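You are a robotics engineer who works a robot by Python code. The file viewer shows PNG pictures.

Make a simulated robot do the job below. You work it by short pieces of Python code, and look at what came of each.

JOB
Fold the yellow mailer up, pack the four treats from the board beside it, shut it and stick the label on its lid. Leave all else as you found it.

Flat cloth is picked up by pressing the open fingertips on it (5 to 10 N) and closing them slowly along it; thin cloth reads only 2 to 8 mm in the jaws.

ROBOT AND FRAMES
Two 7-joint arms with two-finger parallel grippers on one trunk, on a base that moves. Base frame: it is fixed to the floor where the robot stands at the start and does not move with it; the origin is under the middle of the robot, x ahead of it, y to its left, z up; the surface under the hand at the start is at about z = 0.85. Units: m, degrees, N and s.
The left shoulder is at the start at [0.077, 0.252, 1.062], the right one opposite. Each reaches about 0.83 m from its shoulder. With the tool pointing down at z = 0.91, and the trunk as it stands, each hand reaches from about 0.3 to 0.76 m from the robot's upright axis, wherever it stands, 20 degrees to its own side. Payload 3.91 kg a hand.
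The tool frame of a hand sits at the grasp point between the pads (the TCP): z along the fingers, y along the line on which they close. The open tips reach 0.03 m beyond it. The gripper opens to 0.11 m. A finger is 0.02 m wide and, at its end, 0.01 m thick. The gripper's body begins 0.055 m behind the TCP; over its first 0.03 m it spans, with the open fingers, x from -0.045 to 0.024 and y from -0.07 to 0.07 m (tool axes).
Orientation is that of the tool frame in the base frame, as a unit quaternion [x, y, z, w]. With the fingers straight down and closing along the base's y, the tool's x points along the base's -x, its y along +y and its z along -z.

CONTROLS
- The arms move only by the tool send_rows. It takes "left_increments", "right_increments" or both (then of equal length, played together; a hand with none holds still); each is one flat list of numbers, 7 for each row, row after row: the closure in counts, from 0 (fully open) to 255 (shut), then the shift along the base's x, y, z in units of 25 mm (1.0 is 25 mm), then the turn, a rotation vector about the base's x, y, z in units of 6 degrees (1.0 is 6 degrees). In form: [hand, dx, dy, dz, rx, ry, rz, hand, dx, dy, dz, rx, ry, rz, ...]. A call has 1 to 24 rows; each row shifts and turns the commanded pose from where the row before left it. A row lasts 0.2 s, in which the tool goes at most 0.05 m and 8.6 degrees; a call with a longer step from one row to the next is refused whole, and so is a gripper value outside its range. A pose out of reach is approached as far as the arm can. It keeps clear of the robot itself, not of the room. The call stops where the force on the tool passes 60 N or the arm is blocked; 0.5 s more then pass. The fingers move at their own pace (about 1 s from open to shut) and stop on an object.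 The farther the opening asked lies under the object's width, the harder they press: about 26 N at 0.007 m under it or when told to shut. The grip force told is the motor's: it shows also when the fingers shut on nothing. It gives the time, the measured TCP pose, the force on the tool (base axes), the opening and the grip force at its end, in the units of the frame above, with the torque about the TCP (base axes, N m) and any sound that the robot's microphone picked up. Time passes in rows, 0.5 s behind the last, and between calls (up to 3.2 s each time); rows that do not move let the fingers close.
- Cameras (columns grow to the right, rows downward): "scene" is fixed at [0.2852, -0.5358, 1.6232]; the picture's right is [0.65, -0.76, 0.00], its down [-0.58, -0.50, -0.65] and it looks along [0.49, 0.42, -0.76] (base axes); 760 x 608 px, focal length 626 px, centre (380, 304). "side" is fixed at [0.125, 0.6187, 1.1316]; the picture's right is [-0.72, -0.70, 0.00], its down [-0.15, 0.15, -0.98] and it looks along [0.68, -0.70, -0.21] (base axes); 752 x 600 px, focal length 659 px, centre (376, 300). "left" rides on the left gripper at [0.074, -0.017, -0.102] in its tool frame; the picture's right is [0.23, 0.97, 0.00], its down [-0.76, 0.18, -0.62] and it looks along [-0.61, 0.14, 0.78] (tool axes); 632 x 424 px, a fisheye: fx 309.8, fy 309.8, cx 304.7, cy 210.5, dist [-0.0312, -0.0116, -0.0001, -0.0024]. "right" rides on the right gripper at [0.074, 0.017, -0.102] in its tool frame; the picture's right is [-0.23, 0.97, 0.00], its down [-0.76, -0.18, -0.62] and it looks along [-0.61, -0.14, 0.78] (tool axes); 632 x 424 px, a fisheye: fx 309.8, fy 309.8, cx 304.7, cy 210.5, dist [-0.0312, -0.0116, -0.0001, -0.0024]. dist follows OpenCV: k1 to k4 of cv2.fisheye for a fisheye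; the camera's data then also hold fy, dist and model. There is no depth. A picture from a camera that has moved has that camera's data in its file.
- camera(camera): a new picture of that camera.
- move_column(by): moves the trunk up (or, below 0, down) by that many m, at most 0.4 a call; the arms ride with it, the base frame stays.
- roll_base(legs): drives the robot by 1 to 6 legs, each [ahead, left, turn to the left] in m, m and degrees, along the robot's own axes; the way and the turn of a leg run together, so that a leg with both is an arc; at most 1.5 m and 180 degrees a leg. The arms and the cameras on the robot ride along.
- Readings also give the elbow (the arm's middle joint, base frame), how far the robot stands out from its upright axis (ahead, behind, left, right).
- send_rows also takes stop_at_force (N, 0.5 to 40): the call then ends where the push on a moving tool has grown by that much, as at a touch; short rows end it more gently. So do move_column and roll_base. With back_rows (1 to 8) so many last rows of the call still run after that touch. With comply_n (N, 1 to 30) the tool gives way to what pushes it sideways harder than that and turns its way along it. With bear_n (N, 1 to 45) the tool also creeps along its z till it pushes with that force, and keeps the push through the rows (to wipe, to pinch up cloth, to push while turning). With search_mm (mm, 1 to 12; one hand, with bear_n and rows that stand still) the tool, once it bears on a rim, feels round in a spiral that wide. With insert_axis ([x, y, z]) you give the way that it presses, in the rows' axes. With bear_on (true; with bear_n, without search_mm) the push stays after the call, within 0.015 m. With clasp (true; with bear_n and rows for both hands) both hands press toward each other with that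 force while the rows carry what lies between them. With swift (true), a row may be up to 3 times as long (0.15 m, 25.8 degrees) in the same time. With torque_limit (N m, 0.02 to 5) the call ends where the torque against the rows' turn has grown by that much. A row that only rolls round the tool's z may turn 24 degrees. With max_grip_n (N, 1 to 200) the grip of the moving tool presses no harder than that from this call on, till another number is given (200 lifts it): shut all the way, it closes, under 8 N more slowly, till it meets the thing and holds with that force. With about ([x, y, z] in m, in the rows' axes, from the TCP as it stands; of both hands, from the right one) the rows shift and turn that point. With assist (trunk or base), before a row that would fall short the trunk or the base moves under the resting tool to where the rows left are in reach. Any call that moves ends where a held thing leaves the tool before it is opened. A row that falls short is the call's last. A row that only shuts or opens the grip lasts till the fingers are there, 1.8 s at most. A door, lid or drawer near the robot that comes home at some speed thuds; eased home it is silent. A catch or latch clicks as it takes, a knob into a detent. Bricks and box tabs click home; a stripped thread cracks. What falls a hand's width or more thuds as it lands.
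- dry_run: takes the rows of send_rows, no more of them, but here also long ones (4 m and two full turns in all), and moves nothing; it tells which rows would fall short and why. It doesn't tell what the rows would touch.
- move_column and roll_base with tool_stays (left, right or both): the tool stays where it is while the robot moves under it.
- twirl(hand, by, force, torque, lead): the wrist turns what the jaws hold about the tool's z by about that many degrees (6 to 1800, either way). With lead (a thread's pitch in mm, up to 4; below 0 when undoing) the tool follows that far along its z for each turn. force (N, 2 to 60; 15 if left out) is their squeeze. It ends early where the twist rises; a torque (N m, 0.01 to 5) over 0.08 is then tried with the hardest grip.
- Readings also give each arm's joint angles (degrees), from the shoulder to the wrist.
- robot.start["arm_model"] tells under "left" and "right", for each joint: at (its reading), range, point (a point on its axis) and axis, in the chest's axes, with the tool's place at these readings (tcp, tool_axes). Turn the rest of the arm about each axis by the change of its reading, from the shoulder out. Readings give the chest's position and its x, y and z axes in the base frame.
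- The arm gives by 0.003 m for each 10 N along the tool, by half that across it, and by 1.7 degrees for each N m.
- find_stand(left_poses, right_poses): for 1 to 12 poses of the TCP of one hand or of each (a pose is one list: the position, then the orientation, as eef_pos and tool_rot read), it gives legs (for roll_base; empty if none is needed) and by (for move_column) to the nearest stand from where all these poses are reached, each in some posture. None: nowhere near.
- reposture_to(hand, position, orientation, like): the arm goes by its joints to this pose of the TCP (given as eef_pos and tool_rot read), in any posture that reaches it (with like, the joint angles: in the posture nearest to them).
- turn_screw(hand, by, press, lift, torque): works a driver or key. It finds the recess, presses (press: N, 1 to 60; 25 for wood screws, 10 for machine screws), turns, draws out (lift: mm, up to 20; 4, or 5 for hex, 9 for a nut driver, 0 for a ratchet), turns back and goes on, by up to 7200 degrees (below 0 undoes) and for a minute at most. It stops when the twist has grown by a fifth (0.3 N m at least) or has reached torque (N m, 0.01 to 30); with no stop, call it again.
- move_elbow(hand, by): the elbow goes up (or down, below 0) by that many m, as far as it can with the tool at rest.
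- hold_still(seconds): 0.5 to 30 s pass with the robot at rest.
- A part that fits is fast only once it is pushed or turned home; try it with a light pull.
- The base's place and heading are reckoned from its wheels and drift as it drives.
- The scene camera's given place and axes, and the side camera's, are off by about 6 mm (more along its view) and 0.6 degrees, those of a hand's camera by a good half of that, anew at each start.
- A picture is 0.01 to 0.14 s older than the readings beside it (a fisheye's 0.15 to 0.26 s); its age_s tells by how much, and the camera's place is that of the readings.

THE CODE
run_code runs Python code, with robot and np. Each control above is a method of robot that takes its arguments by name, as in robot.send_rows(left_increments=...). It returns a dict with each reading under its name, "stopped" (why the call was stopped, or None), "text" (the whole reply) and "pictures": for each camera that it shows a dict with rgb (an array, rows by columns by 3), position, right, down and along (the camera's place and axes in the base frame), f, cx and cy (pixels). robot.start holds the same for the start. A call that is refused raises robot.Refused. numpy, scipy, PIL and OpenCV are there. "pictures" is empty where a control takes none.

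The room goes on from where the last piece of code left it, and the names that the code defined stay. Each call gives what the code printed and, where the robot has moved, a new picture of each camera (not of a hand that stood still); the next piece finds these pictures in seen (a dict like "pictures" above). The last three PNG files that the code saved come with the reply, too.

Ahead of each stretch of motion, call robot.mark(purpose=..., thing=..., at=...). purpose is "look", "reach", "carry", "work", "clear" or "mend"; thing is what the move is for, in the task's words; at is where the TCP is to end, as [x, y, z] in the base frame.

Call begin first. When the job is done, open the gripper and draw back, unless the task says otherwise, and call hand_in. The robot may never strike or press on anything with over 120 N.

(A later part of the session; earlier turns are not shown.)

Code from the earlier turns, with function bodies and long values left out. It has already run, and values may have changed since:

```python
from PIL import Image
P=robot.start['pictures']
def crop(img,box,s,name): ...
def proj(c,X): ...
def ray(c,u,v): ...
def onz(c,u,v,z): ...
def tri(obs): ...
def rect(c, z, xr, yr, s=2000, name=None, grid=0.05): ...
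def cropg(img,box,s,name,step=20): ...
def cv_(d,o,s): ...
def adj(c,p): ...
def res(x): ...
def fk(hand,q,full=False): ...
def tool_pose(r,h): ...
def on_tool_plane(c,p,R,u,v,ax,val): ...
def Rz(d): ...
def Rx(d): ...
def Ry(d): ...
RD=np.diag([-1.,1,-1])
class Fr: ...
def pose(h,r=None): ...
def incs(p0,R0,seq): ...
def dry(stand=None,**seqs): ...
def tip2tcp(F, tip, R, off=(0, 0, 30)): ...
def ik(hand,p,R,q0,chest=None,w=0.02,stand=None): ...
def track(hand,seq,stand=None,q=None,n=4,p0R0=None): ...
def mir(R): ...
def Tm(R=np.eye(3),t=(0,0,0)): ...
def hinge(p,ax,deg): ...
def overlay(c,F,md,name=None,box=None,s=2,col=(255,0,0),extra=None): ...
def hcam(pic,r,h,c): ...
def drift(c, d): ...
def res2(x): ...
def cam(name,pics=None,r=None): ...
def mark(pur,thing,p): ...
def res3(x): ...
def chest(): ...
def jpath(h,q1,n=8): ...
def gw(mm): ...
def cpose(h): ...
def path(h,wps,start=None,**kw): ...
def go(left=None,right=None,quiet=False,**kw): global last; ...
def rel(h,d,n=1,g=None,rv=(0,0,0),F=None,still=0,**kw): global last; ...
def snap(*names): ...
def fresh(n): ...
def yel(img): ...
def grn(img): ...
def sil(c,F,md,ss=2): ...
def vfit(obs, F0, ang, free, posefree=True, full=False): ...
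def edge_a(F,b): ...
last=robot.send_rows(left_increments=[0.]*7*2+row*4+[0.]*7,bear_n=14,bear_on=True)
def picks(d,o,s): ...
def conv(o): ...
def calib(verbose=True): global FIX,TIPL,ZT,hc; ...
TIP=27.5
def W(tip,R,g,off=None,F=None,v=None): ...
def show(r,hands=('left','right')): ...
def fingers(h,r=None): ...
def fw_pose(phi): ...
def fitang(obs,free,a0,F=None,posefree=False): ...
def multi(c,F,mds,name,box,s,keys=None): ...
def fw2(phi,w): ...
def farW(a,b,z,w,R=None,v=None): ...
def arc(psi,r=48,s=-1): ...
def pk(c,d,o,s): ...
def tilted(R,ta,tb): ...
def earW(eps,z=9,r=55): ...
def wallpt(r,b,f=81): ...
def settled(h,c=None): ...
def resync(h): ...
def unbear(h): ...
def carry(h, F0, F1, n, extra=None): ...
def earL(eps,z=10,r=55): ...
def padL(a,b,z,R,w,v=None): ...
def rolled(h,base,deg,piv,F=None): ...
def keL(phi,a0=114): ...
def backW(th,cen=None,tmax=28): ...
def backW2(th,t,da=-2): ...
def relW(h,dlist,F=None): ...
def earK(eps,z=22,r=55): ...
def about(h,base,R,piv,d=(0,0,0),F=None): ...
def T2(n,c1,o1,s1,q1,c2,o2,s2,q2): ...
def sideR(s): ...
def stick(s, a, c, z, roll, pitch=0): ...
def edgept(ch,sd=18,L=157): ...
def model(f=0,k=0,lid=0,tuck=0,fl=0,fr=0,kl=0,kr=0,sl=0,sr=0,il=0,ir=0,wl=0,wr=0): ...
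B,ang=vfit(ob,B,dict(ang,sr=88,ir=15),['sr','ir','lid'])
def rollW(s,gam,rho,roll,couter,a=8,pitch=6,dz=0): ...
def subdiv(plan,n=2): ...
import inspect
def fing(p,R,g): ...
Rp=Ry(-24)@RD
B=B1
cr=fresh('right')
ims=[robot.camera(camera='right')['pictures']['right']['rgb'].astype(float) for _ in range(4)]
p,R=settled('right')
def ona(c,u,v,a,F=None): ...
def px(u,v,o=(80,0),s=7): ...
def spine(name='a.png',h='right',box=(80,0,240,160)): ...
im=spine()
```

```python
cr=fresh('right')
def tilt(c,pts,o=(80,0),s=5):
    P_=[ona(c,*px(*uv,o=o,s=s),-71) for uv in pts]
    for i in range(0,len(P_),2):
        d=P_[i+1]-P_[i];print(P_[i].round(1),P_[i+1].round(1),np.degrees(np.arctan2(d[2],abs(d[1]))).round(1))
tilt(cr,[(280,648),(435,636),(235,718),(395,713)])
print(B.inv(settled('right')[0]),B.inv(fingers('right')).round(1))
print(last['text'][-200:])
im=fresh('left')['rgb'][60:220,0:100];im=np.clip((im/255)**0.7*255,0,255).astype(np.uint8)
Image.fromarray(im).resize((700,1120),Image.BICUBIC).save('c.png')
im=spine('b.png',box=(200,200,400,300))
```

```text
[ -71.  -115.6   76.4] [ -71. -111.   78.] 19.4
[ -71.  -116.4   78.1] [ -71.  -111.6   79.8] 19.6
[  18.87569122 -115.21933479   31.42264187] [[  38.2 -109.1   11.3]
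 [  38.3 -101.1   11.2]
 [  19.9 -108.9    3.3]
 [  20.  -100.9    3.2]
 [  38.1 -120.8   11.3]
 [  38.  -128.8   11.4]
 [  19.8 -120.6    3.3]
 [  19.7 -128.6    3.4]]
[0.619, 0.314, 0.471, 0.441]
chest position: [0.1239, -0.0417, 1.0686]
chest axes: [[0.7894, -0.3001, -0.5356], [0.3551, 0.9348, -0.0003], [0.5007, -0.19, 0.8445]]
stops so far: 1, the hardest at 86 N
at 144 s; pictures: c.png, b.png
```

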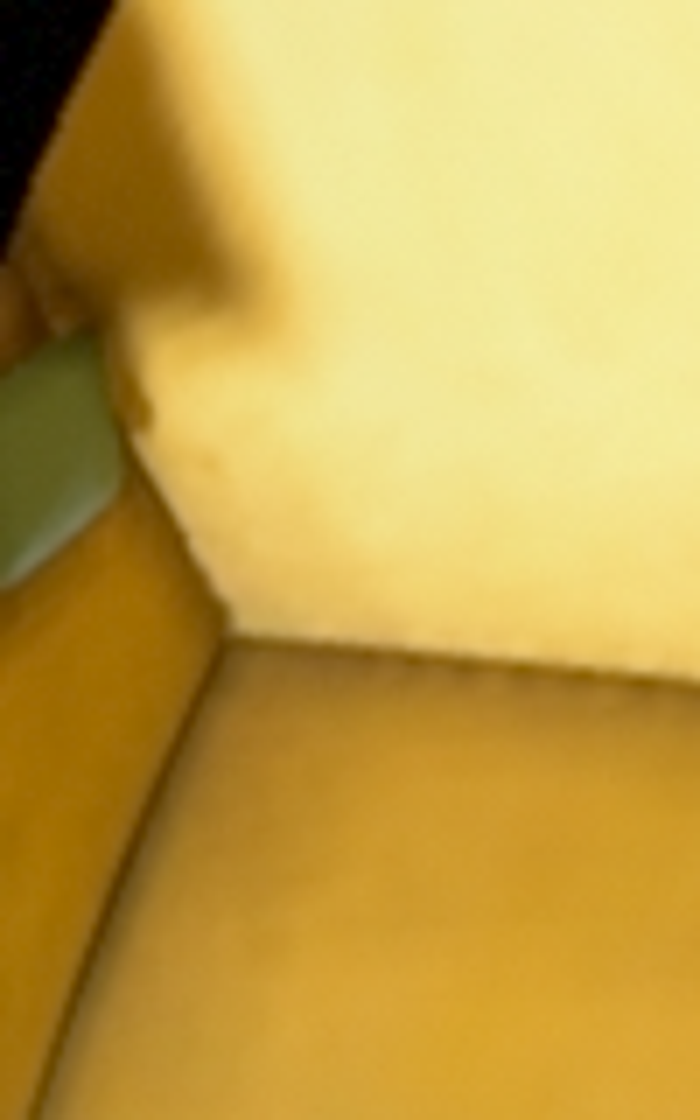

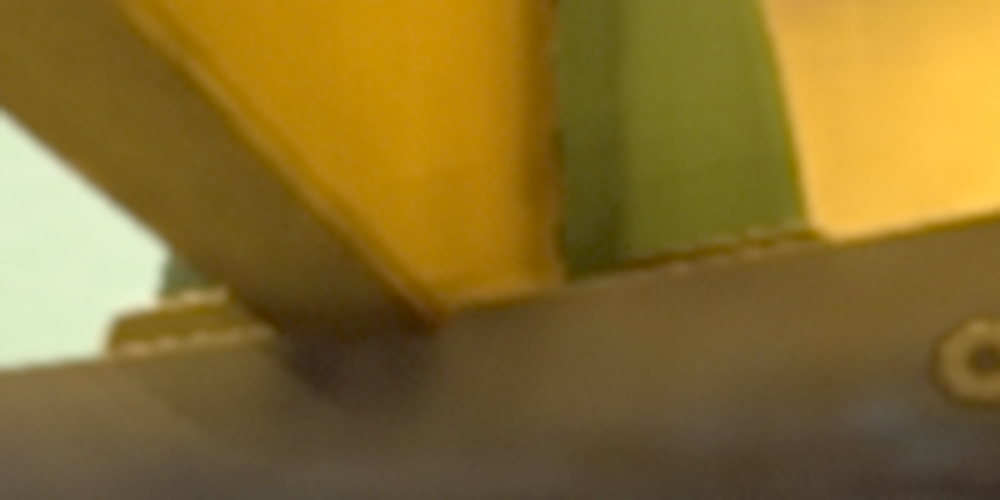

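```python
print(last['text'])
r=robot.camera(camera='right');print(r['text'])
print(robot.start.keys()); print(robot.start['text'][:3000])
```

```text
time_s: 142.4
left_eef_pos: [0.6352, -0.0979, 0.9043]
left_tool_rot: [0.124, 0.972, -0.023, 0.198]
left_ft_force: [5.4, 2.4, -0.9]
left_mean force: [5.98, 2.54, -1.88]
left_ft_torque: [-0.03, -0.01, 0.28]
left_grip_width: 0.0021
left_grasp_force: 25.8
left_joint angles: [135.2, 32.0, -102.1, 107.1, -104.2, 78.8, -96.4]
left_elbow: [0.5576, 0.2232, 1.1172]
right_eef_pos: [0.591, -0.3256, 0.8854]
right_tool_rot: [0.112, 0.972, -0.026, 0.203]
right_ft_force: [-4.0, -5.8, 38.1]
right_mean force: [-3.93, -5.2, 38.73]
right_ft_torque: [0.56, 0.91, 0.28]
right_grip_width: 0.0097
right_grasp_force: 10.6
right_joint angles: [141.2, 24.9, -114.8, 97.4, 82.6, -61.4, 67.9]
right_elbow: [0.2906, -0.4992, 1.1463]
right joints allow a turn about the tool's z of: [100.0, -240.0]
trunk travel left (down, up): [-0.321, 0.194]
robot x, y, heading: [0.0684, -0.0204, -20.7]
stands out: [0.619, 0.314, 0.471, 0.441]
chest position: [0.1239, -0.0417, 1.0686]
chest axes: [[0.7894, -0.3001, -0.5356], [0.3551, 0.9348, -0.0003], [0.5007, -0.19, 0.8445]]
stops so far: 1, the hardest at 86 N
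taken
dict_keys(['stopped', 'text', 'time_s', 'left_eef_pos', 'left_tool_rot', 'left_ft_force', 'left_ft_torque', 'left_grip_width', 'left_grasp_force', 'left_joint angles', 'left_elbow', 'right_eef_pos', 'right_tool_rot', 'right_ft_force', 'right_ft_torque', 'right_grip_width', 'right_grasp_force', 'right_joint angles', 'right_elbow', 'trunk travel left (down, up)', 'robot x, y, heading', 'stands out', 'chest position', 'chest axes', 'pictures', 'arm_model'])
time_s: 0.0
left_eef_pos: [0.4774, 0.0584, 1.0365]
left_tool_rot: [0.0, 1.0, 0.0, 0.0]
left_ft_force: [-0.6, 0.1, -0.1]
left_ft_torque: [0.0, 0.0, 0.05]
left_grip_width: 0.1099
left_grasp_force: 0.0
left_joint angles: [133.3, 20.0, -75.5, 95.6, -77.3, 106.9, -101.2]
left_elbow: [0.3927, 0.3359, 1.1315]
right_eef_pos: [0.4296, -0.433, 0.9872]
right_tool_rot: [0.0, 1.0, 0.0, 0.0]
right_ft_force: [1.1, -0.9, 0.6]
right_ft_torque: [-0.02, 0.02, 0.03]
right_grip_width: 0.1099
right_grasp_force: 0.0
right_joint angles: [15.9, 114.0, 21.2, 111.1, 112.7, -84.7, 27.9]
right_elbow: [0.1454, -0.5502, 1.1962]
trunk travel left (down, up): [-0.325, 0.189]
robot x, y, heading: [0.0008, 0.0022, 0.2]
stands out: [0.523, 0.311, 0.406, 0.629]
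chest position: [0.0604, -0.0004, 1.0731]
chest axes: [[0.8457, 0.0, -0.5337], [0.0, 1.0, 0.0], [0.5337, 0.0, 0.8457]]
at 144 s; pictures: none, as the robot has not moved
```

```python
rel('right',(0,0.5,29),n=3,g=gw(15),still=2,max_grip_n=200)
print([l for l in last['text'].split('\n') if not l.startswith(('left_','right_'))])
im=spine();crop(im,(210,0,350,160),5,'b.png')
im=fresh('left')['rgb'][60:220,0:100];im=np.clip((im/255)**0.7*255,0,255).astype(np.uint8)
Image.fromarray(im).resize((500,800),Image.BICUBIC).save('c.png')
```

```text
t 144.7 stopped None
right tcp [  19.6 -114.5   39.9] tip [  30.7 -115.2   14.7] z [ 0.4  -0.02 -0.92] F [-0.2 -3.2 -1.3] T [ 0.08 -0.07  0.05] w 0.0156 g 1.4 q [ 143   24 -115   97   83  -62   68] el [ 0.29 -0.49  1.15]
  > stops so far: 1, the hardest at 86 N
['time_s: 144.7', "right joints allow a turn about the tool's z of: [100.0, -240.0]", 'trunk travel left (down, up): [-0.321, 0.194]', 'robot x, y, heading: [0.0683, -0.0204, -20.7]', 'stands out: [0.621, 0.312, 0.471, 0.437]', 'chest position: [0.1261, -0.0428, 1.0672]', 'chest axes: [[0.7878, -0.2993, -0.5384], [0.3552, 0.9348, -0.0001], [0.5033, -0.1912, 0.8427]]', 'stops so far: 1, the hardest at 86 N']
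at 145 s; pictures: scene, right, side, a.png, b.png, c.png
```

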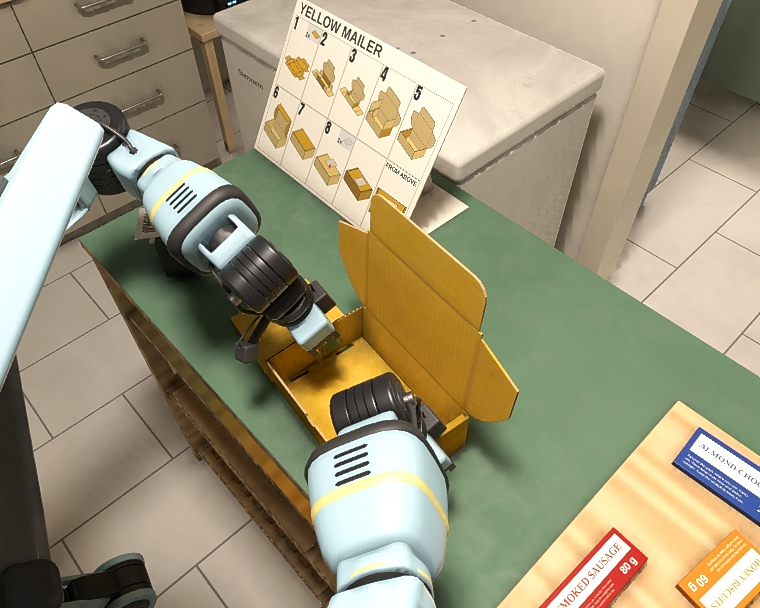

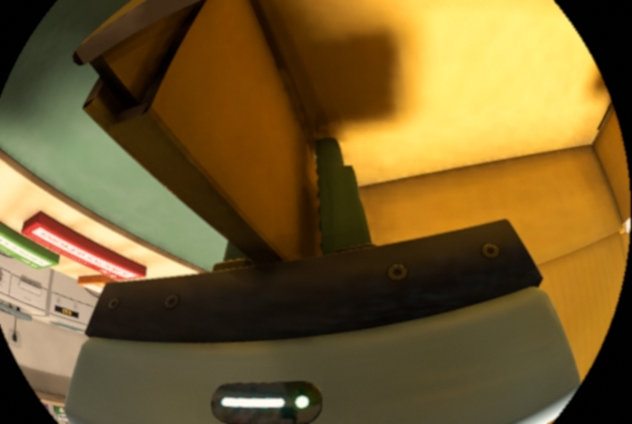

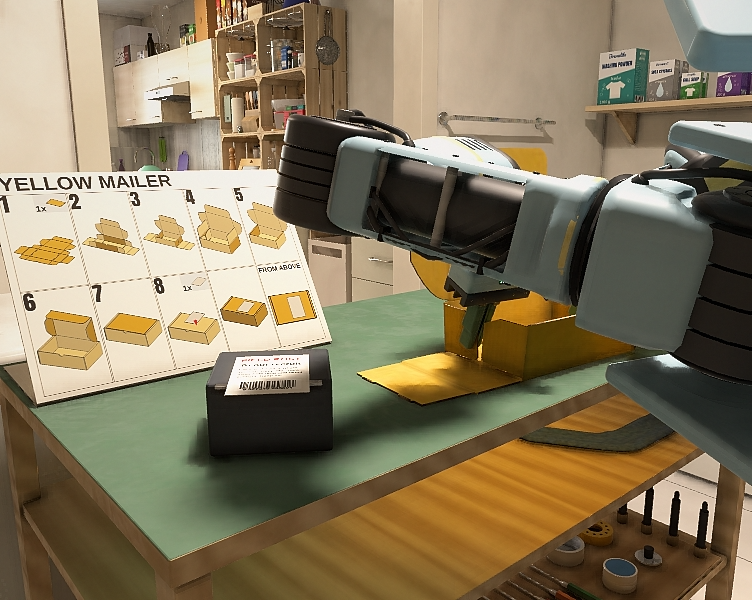

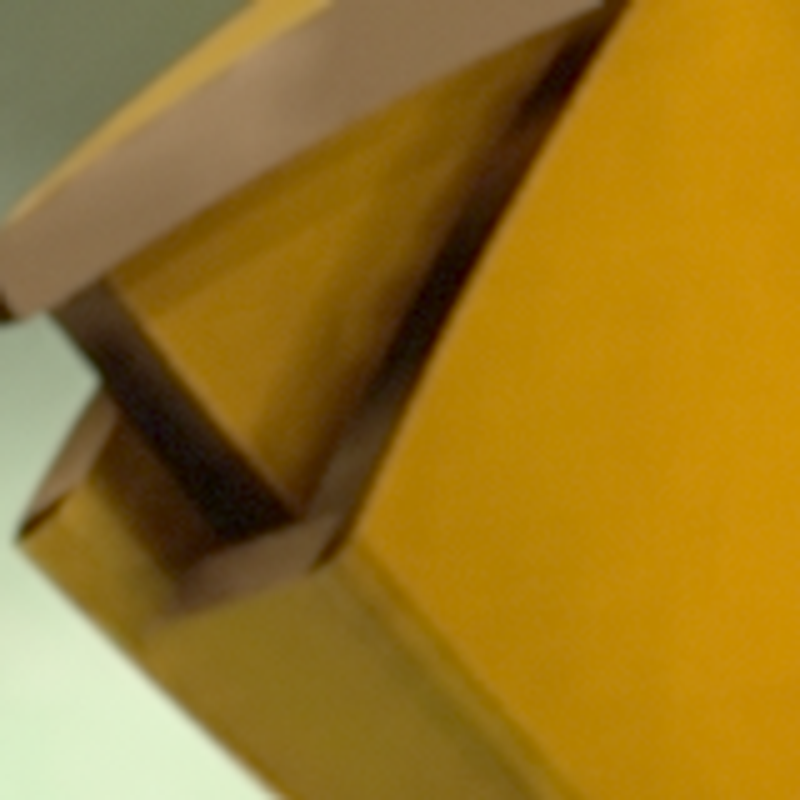

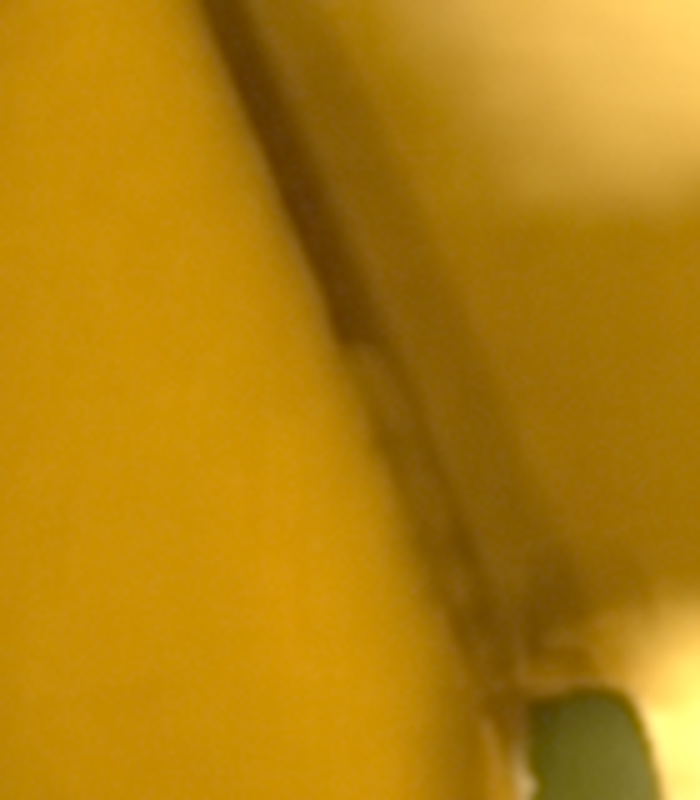

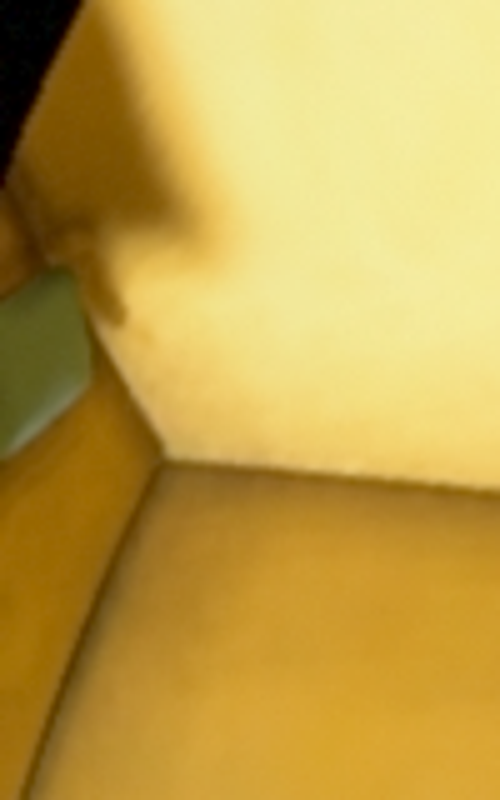

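```python
cr=fresh('right')
tilt(cr,[(205,555),(335,515),(150,620),(312,572)])
show(last)
im=spine('a.png',box=(200,100,400,300))
crop(fresh('scene')['rgb'],(400,380,500,480),10,'b.png')
```

```text
[ -71.  -114.2   82.4] [ -71.  -110.1   83.2] 11.5
[ -71.  -115.3   83.8] [ -71.  -110.1   84.9] 11.2
t 144.7 stopped None
left tcp [ 12.3 115.9  52. ] tip [ 22.9 115.5  26.6] z [ 0.39 -0.02 -0.92] F [ 0.6  1.9 -0.3] T [-0.27  0.04  0.23] w 0.0021 g 25.3 q [ 136   32 -102  107 -104   79  -96] el [0.56 0.22 1.12]
right tcp [  19.6 -114.5   39.9] tip [  30.7 -115.2   14.7] z [ 0.4  -0.02 -0.92] F [-0.2 -3.2 -1.3] T [ 0.08 -0.07  0.05] w 0.0156 g 1.4 q [ 143   24 -115   97   83  -62   68] el [ 0.29 -0.49  1.15]
  > stops so far: 1, the hardest at 86 N
at 145 s; pictures: a.png, b.png
```

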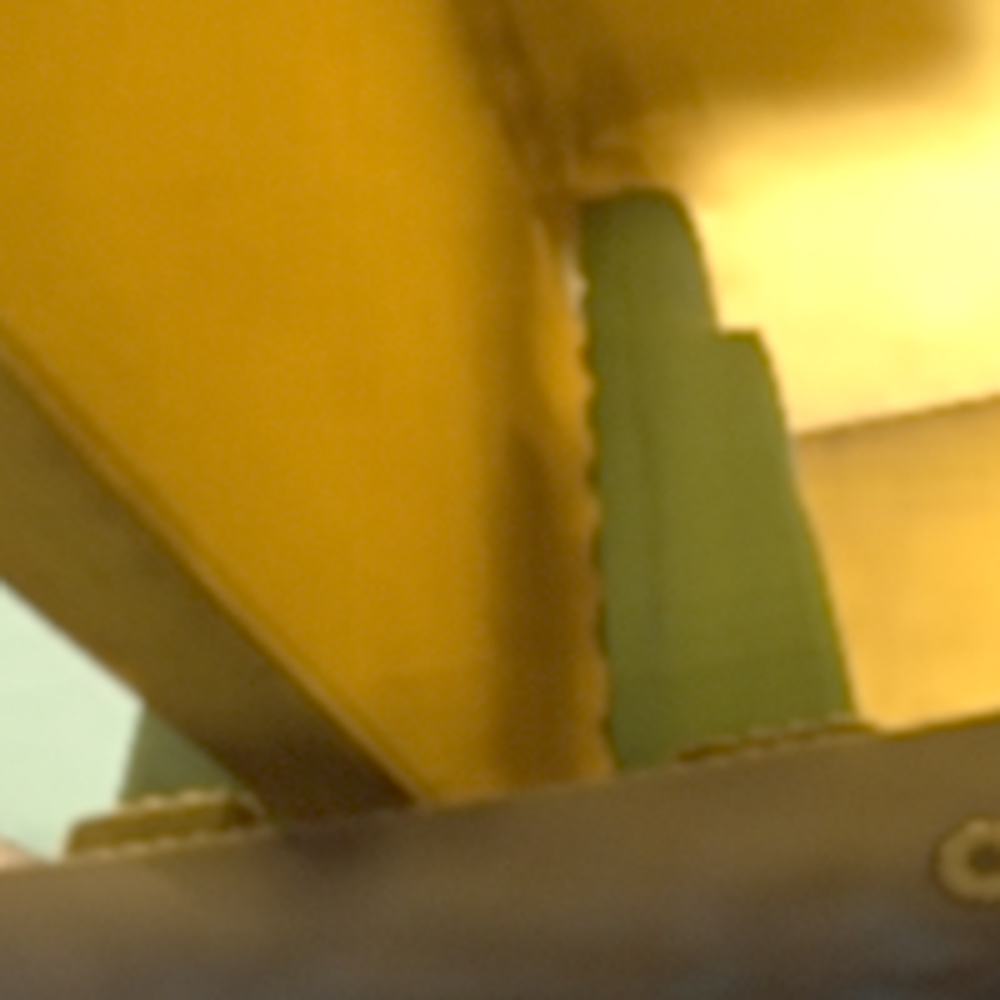

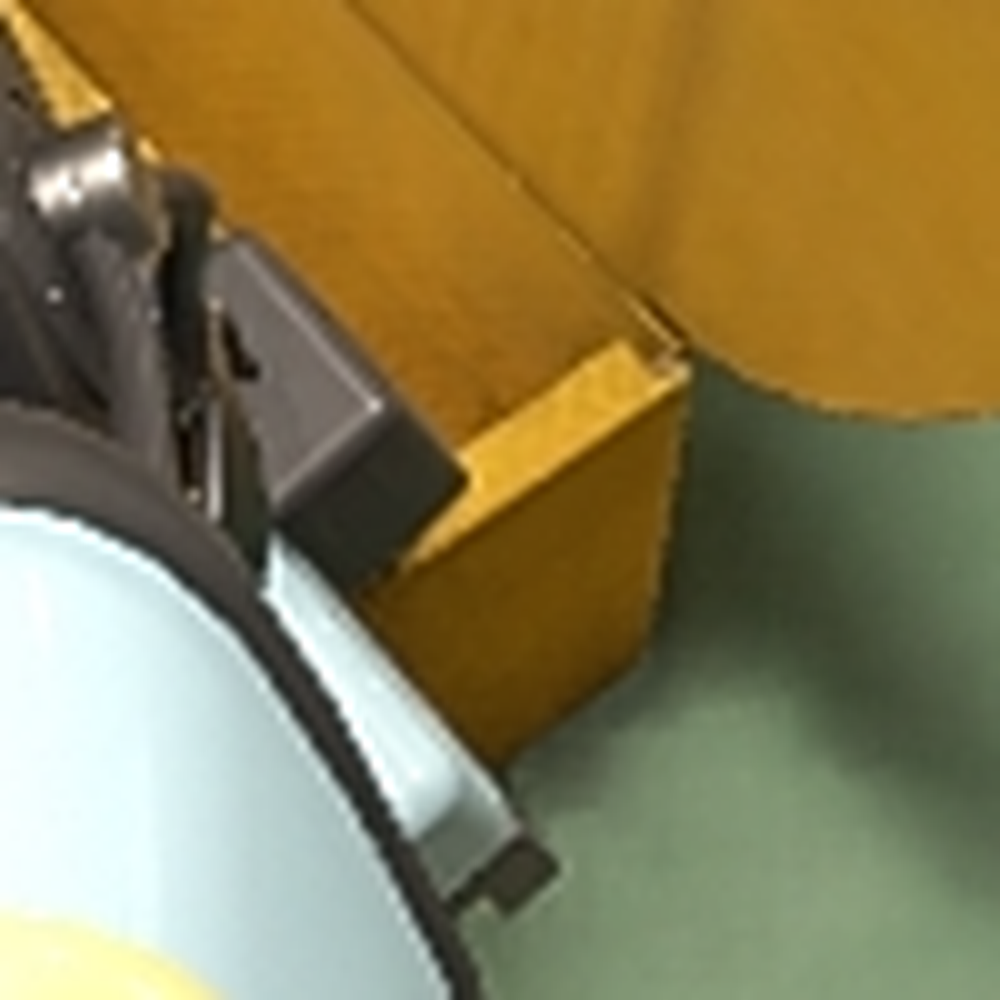

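```python
rel('right',(0,-1,-19),n=3,still=2)
print([l for l in last['text'].split('\n') if not l.startswith(('left_','right_'))][7:])
im=spine();print(B.inv(fingers('right')).round(1)[2])
```

```text
t 146.0 stopped None
right tcp [  19.5 -113.5   33. ] tip [  30.2 -114.     7.7] z [ 0.39 -0.02 -0.92] F [-0.7 -4.5 20.2] T [0.15 0.77 0.11] w 0.0156 g 1.8 q [ 142   24 -115   97   83  -62   68] el [ 0.29 -0.49  1.15]
  > stops so far: 1, the hardest at 86 N
['stops so far: 1, the hardest at 86 N']
[  21.2 -105.2    3.6]
at 146 s; pictures: scene, right, side, a.png
```

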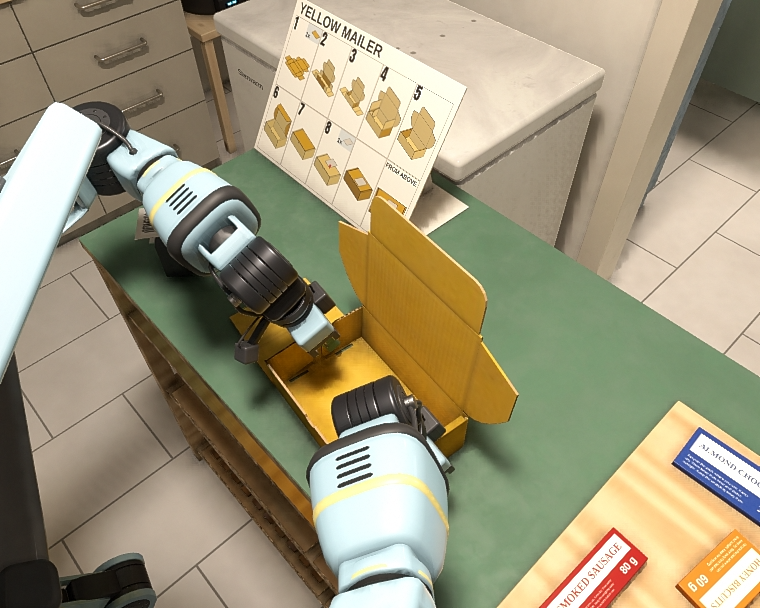

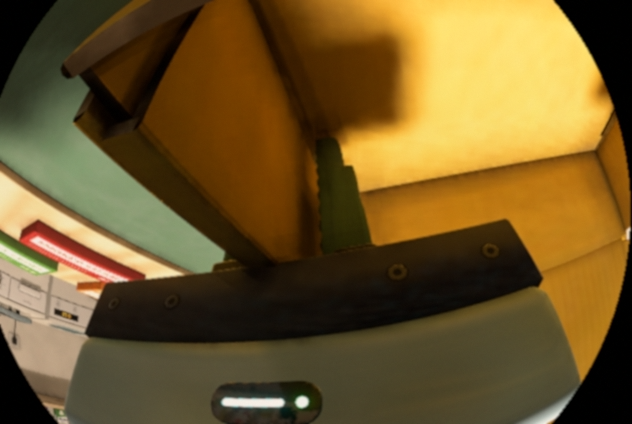

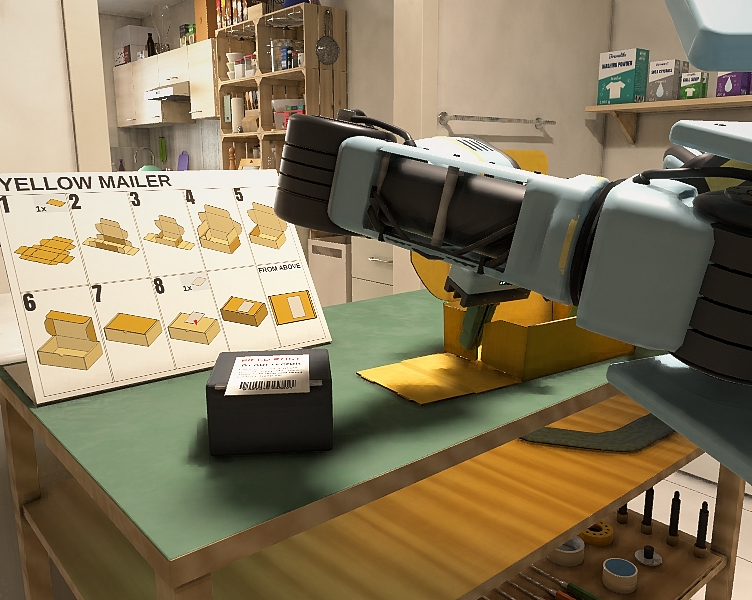

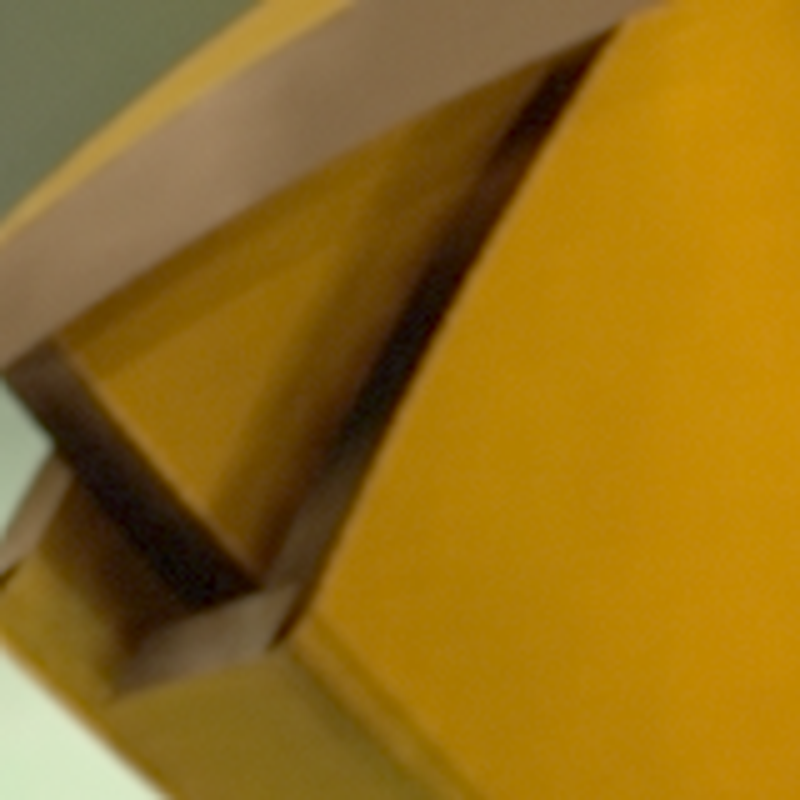

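```python
_sr=robot.send_rows
LOG=[]
def _wrap(**kw):
    r=_sr(**kw);LOG.append(r['text'])
    for l in r['text'].split('\n'):
        if any(k in l.lower() for k in('click','sound','hear','thud','crack','micro')): print('  SOUND>',l)
    return r
try:
    robot.send_rows=_wrap
except Exception as e: print(e)
print(P.keys())
cropg(P['scene']['rgb'],(80,130,300,320),5,'a.png')
cs={n:fresh(n) for n in ['scene','side','left']}
cropg(cs['side']['rgb'],(190,330,360,470),6,'b.png')
cropg(P['side']['rgb'],(190,330,360,470),6,'c.png')
```

```text
dict_keys(['scene', 'right', 'left', 'side'])
at 146 s; pictures: a.png, b.png, c.png
```

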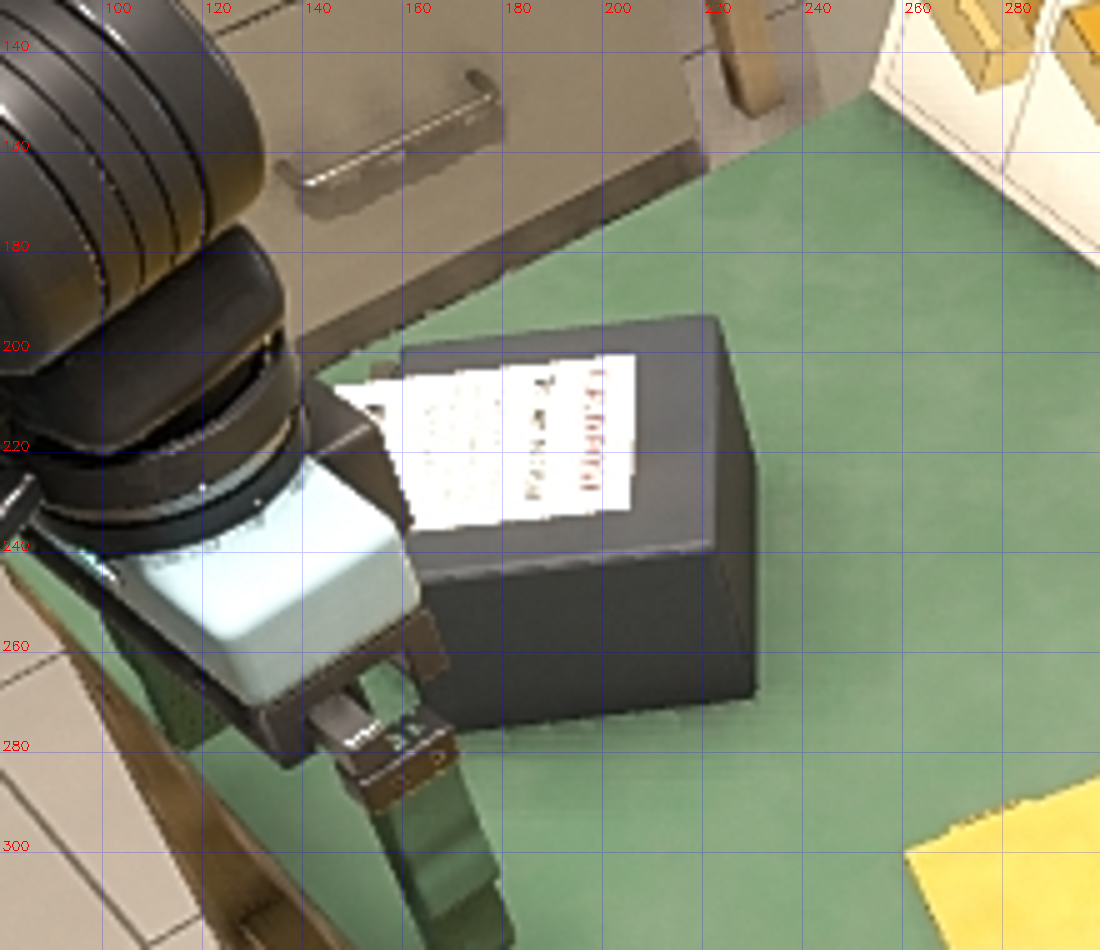

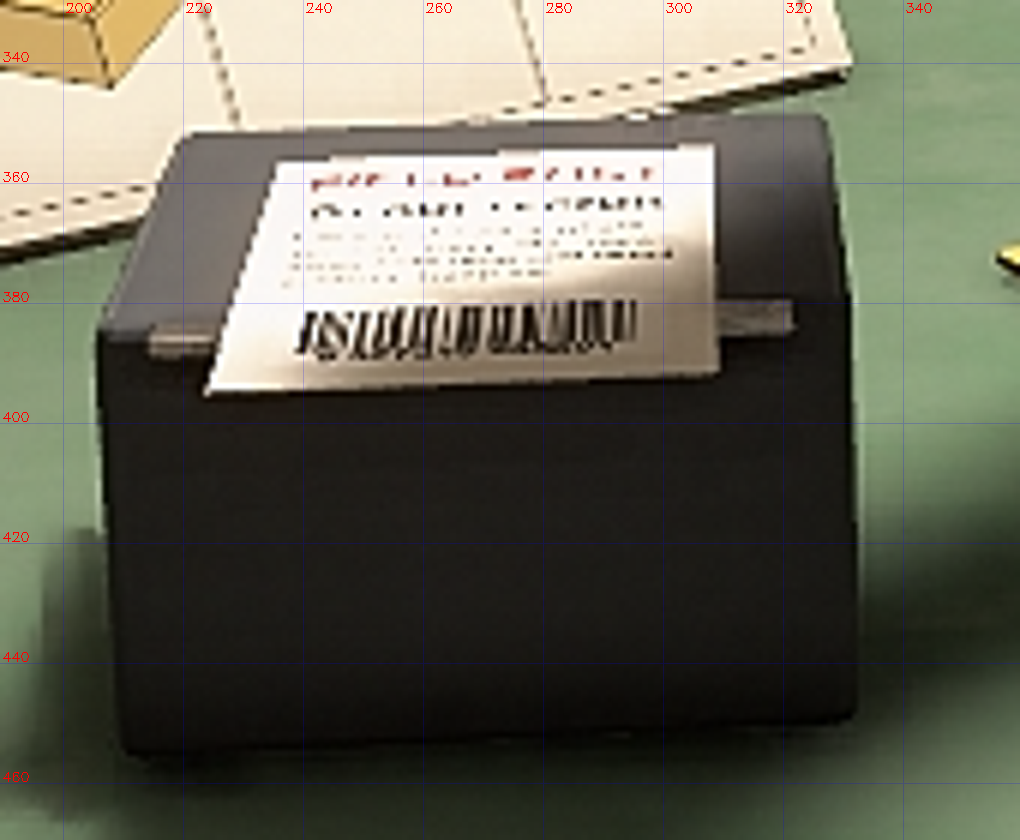

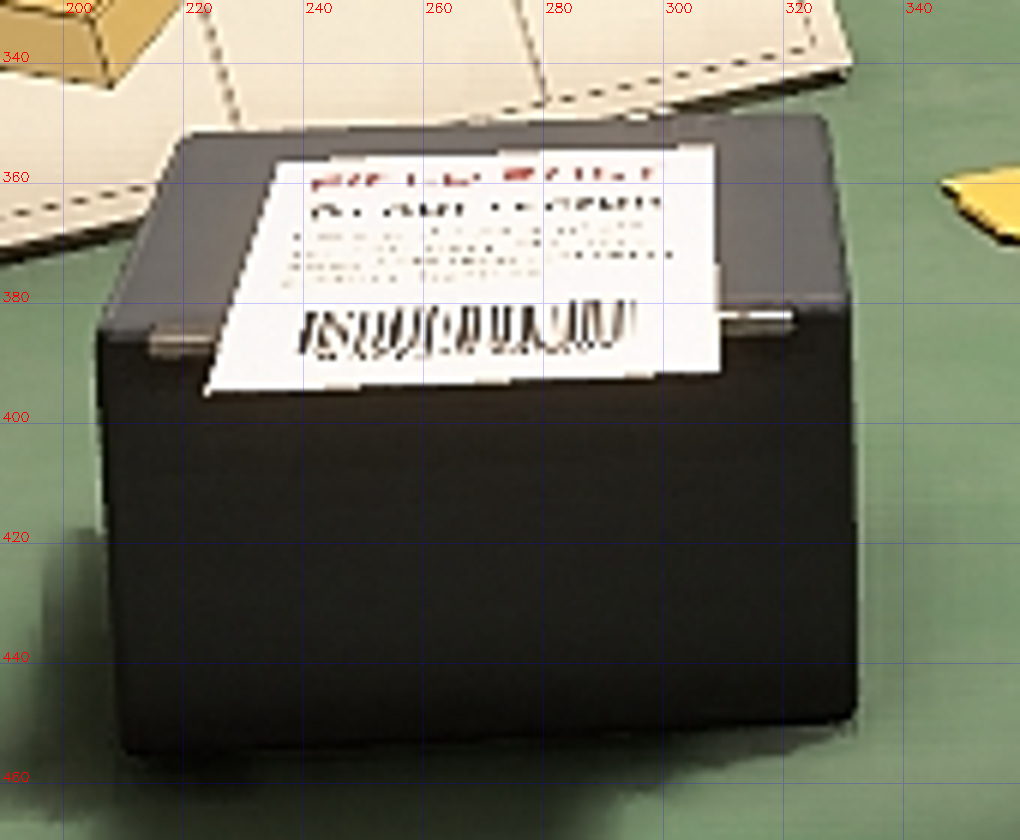

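```python
sc=cam('scene',P);sd=cam('side',P)
def S(u,v): return (sc,80+u/5-.5,130+v/5-.5)
def D(u,v): return (sd,190+u/6-.5,330+v/6-.5)
pts={'lab_TL':(S(635,354),D(277,161)),'lab_TR':(S(630,510),D(714,145)),'lab_BL':(S(333,386),D(204,396)),'d_TL':(S(718,314),D(185,132)),'d_TR':(S(713,543),D(826,114)),'d_BL':(S(402,345),D(97,330))}
LB={}
for k,v in pts.items():
    X,res=tri(list(v));LB[k]=X;print(k,X.round(4),B.inv(X).round(0),res)
zl=np.mean([LB[k][2] for k in LB if k.startswith('lab')])
LB['lab_BR']=onz(*D(720,372),zl);LB['d_BR']=onz(*D(851,295),zl-.001)
for k in('lab_BR','d_BR'):print(k,LB[k].round(4),B.inv(LB[k]).round(0))
for n,o in dict(foot=S(757,697),f2=D(857,716),f3=D(124,755)).items(): X=onz(*o,ZT);print(n,X.round(4),B.inv(X).round(0))
print(np.linalg.norm(LB['lab_TL']-LB['lab_TR']),np.linalg.norm(LB['lab_TL']-LB['lab_BL']),np.linalg.norm(LB['lab_BR']-LB['lab_BL']))
```

```text
lab_TL [0.6954 0.2457 0.9287] [ -5. 466.  76.] [array([ 0., -0.]), array([0., 0.])]
lab_TR [0.6462 0.1856 0.9284] [-40. 396.  76.] [array([ 0. , -0.2]), array([0.2, 0.2])]
lab_BL [0.6174 0.313  0.9242] [-96. 514.  71.] [array([-0. ,  1.2]), array([-1.5, -1.6])]
d_TL [0.7291 0.2432 0.9265] [ 28. 471.  74.] [array([-0. , -0.1]), array([0.1, 0.1])]
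d_TR [0.654  0.1531 0.9267] [-25. 366.  74.] [array([-0. ,  0.6]), array([-0.6, -0.6])]
d_BL [0.6462 0.3126 0.9263] [-68. 520.  73.] [array([0. , 0.2]), array([-0.2, -0.3])]
lab_BR [0.5578 0.2586 0.9271] [-142.  448.   74.]
d_BR [0.5724 0.219  0.9261] [-119.  413.   73.]
foot [0.6554 0.1547 0.8529] [-24. 368.  -0.]
f2 [0.5727 0.2192 0.8529] [-119.  413.    0.]
f3 [0.6476 0.3114 0.8529] [-66. 519.   0.]
0.07767544038131816 0.10312372397077711 0.08077012075757822
at 146 s; pictures: none, as the robot has not moved
```

```python
B0=B
F1=Fr(0.600,-0.310,ZT,-9)
print(F1.inv(LB['d_TR']).round(0),F1.inv(LB['d_BR']).round(0),F1.inv(LB['d_TL']).round(0),edge_a(F1,-117),edge_a(F1,117))
pr,Rr=settled('right');tr=B.inv(pr+Rr[:,2]*TIP/1000);print(tr)
pl,Rl=settled('left');tl=B.inv(pl+Rl[:,2]*TIP/1000);print(tl)
hold=W((tr[0]+1,-116.3,14),Rp,gw(15))
def inF(F,f,*a,**k):
    global B
    old=B;B=F
    try: return f(*a,**k)
    finally: B=old
l1=(pl,Rl,gw(18));l2=(pl+B.R@np.array([-.004,.003,.066]),Rl,gw(18))
l3=W((10,185,105),Ry(-10)@Rx(-22)@RD,gw(6))
l4=inF(F1,stick,1,8,296,34,45,0)
q=track('left',[l1,l2,l3,l4,inF(F1,stick,1,8,261,17.5,45,0),inF(F1,stick,1,8,207,94,45,3),inF(F1,stick,1,8,117,100,45,6),inF(F1,rollW,1,94,38,34,122),inF(F1,W,(30,114,12),Rp,0)])
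track('right',[hold,inF(F1,W,(tr[0]+1,-116.3,14),Rp,0)])
```

```text
[-19. 466.  74.] [-110.  518.   73.] [ 41. 567.  74.] -132.43952279109033 -150.66797728318747
[  30.52607606 -114.12360406    7.3006817 ]
[ 22.9859606  116.48634289  25.31238593]
l [ 135   32 -102  107 -104   79  -97] err 0mm 0.0 elbow [0.56 0.23 1.12] wrist [ 0.56 -0.08  1.08]
l [ 140   33  -97  106  -97   84 -100] err 0mm 0.0 elbow [0.55 0.23 1.14] wrist [ 0.56 -0.08  1.14]
l [ 134   53  -88  105  -78   75 -120] err 0mm 0.0 elbow [0.52 0.34 1.1 ] wrist [0.63 0.06 1.16]
l [ 105   62  -71  101  -66   62 -137] err 0mm 0.0 elbow [0.49 0.39 1.01] wrist [0.68 0.14 1.03]
l [ 104   57  -72  101  -70   59 -133] err 0mm 0.0 elbow [0.51 0.36 1.  ] wrist [0.67 0.1  1.02]
l [ 113   50  -70  102  -74   62 -122] err 0mm 0.0 elbow [0.53 0.33 1.03] wrist [0.66 0.05 1.09]
l [ 116   37  -74   98  -83   59 -113] err 0mm 0.0 elbow [0.56 0.26 1.03] wrist [ 0.64 -0.04  1.1 ]
l [ 120   29  -80   93  -88   65 -108] err 0mm 0.0 elbow [0.56 0.21 1.05] wrist [ 0.63 -0.09  1.1 ]
l [ 129   14  -98   88 -107   83  -92] err 0mm 0.0 elbow [0.55 0.12 1.09] wrist [ 0.56 -0.19  1.06]
r [ 135   28 -105   97   78  -69   65] err 0mm 0.0 elbow [ 0.29 -0.51  1.11] wrist [ 0.52 -0.31  1.07]
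r [ 133   37 -104   90   82  -64   45] err 0mm 0.0 elbow [ 0.25 -0.55  1.1 ] wrist [ 0.53 -0.42  1.07]
at 146 s; pictures: none, as the robot has not moved
```

```python
mark('reach','yellow mailer: right wall as a hold',hold[0])
cl=cpose('left')
go(right=[hold,hold,(hold[0],hold[1],255)],left=[(cl[0],cl[1],255),(cl[0],cl[1],255),(cl[0],cl[1],gw(18))])
ls=path('left',[l2,l3,l4],v=0.032,w=7)
n=len(ls);print(n)
p,R=cpose('right');ploc=B.inv(p);Rloc=B.R.T@R
def heldpose(F,deg,ploc=ploc,Rloc=Rloc):
    piv=np.array([0,-118.5,0]);return F.p(piv+Rx(deg)@(ploc-piv)),F.R@Rx(deg)@Rloc,255
rs=[heldpose(B,0)]*2
m=max(n-3,7)
for t_ in (1-np.cos(np.linspace(0,np.pi,m+1)[1:]))/2:
    F=Fr(*(B.o+(F1.o-B.o)*t_),B.yaw+(F1.yaw-B.yaw)*t_);rs.append(heldpose(F,6*t_))
for a_,b_ in zip(ls,rs+[rs[-1]]*5): print(B.inv(a_[0]+a_[1][:,2]*.0275).round(0),B.inv(b_[0]).round(0))
print(dry(left=ls,right=(rs+[rs[-1]]*5)[:n]))
```

```text
t 147.9 stopped None
left tcp [ 11.4 117.3  51.9] tip [ 21.9 117.1  26.5] z [ 0.38 -0.01 -0.92] F [ 1.  -0.3  0.9] T [-0.01  0.03 -0.03] w 0.0183 g 0.7 q [ 136   32 -102  107 -104   79  -97] el [0.56 0.22 1.12]
right tcp [  21.5 -113.4   40.7] tip [  32.6 -114.    15.5] z [ 0.4  -0.02 -0.91] F [-1.4  0.3  0.2] T [ 0.1  -0.06  0.2 ] w 0.0091 g 25.8 q [ 142   24 -115   97   83  -62   68] el [ 0.3  -0.5   1.15]
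  > stops so far: 1, the hardest at 86 N
11
[ 19. 113.  50.] [  20. -116.   39.]
[ 19. 116.  81.] [  20. -116.   39.]
[ 18. 122.  93.] [  22. -120.   39.]
[ 16. 136.  98.] [  25. -131.   39.]
[ 13. 158. 102.] [  30. -147.   39.]
[ 11. 178. 104.] [  36. -166.   39.]
[ 10. 188. 104.] [  42. -185.   39.]
[ 10. 196.  93.] [  47. -202.   39.]
[ 11. 201.  71.] [  50. -212.   39.]
[ 11. 204.  43.] [  51. -216.   39.]
[ 12. 205.  28.] [  51. -216.   39.]
every row is in reach
at 148 s; pictures: scene, right, left, side
```

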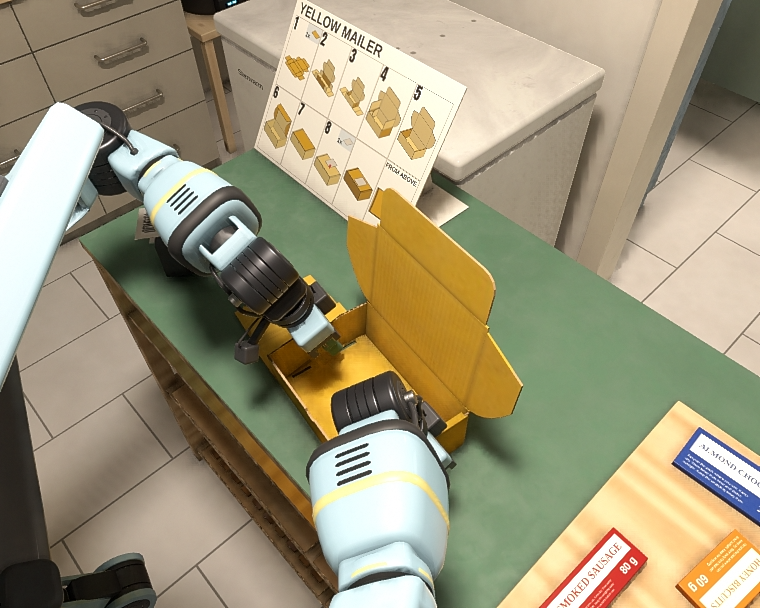

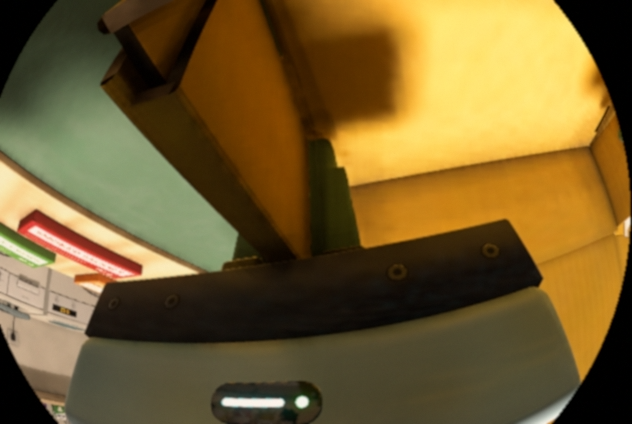

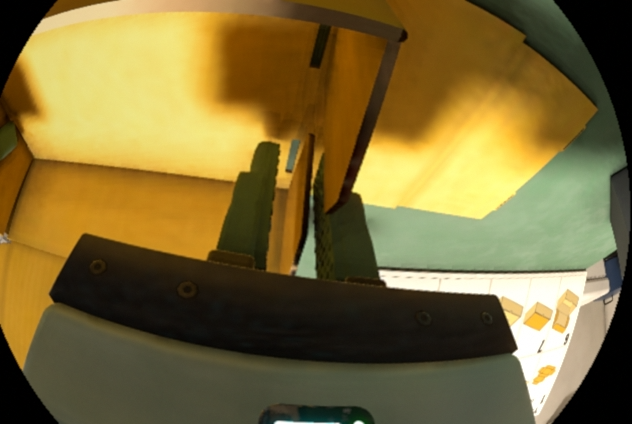

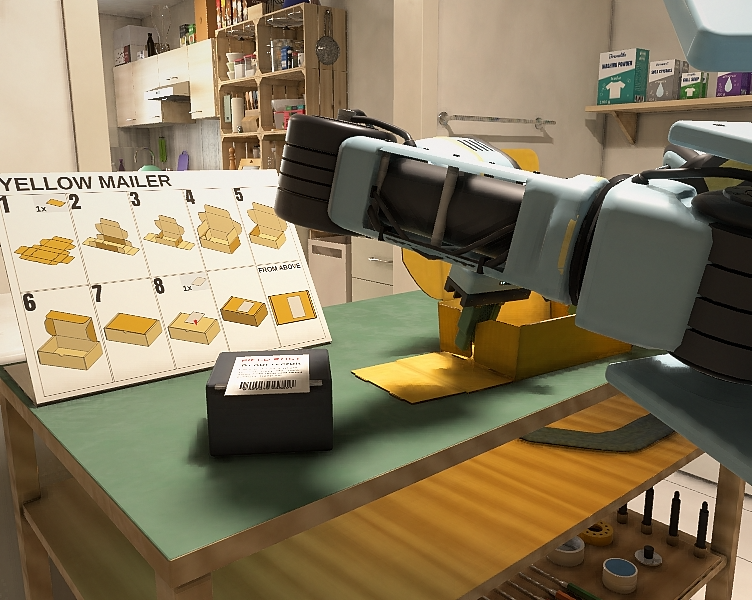

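```python
mark('reach','yellow mailer: left side flap',ls[-1][0])
go(left=ls,right=rs)
B=F1
cs={n:fresh(n) for n in ['scene','side','left','right']}
class FrR:
    def __init__(s,F,deg,piv=(0,-118.5,0)): s.F=F;s.Q=Rx(deg);s.piv=np.array(piv);s.o=F.o;s.yaw=F.yaw;s.R=F.R@s.Q
    def p(s,X): return s.F.p((np.array(X)-s.piv)@s.Q.T+s.piv)
ang.update(k=85,f=85,lid=0,sl=-3)
md=model(**ang)
overlay(cs['scene'],FrR(B,6),md,'a.png',box=(230,190,600,560),s=3)
overlay(cs['side'],FrR(B,6),md,'b.png',box=(330,200,700,440),s=3)
overlay(cs['left'],FrR(B,6),md,'c.png',s=1.8)
```

```text
t 151.3 stopped None
left tcp [ 13.2 227.4  46.8] tip [ 14.5 208.3  27. ] z [ 0.05 -0.69 -0.72] F [ 0.2 -0.8  0.1] T [-0.03  0.03  0.  ] w 0.0001 g 20.5 q [ 116   63  -86  101  -61   57 -138] el [0.5  0.39 1.04]
right tcp [  52.6 -213.3   39.8] tip [  63.7 -210.8   14.8] z [ 0.4   0.09 -0.91] F [ 0.4  0.2 -0.7] T [-0.11  0.06  0.  ] w 0.0091 g 25.7 q [ 139   37 -113   90   90  -56   45] el [ 0.25 -0.55  1.12]
  > stops so far: 1, the hardest at 86 N
at 151 s; pictures: scene, right, left, side, a.png, b.png, c.png
```

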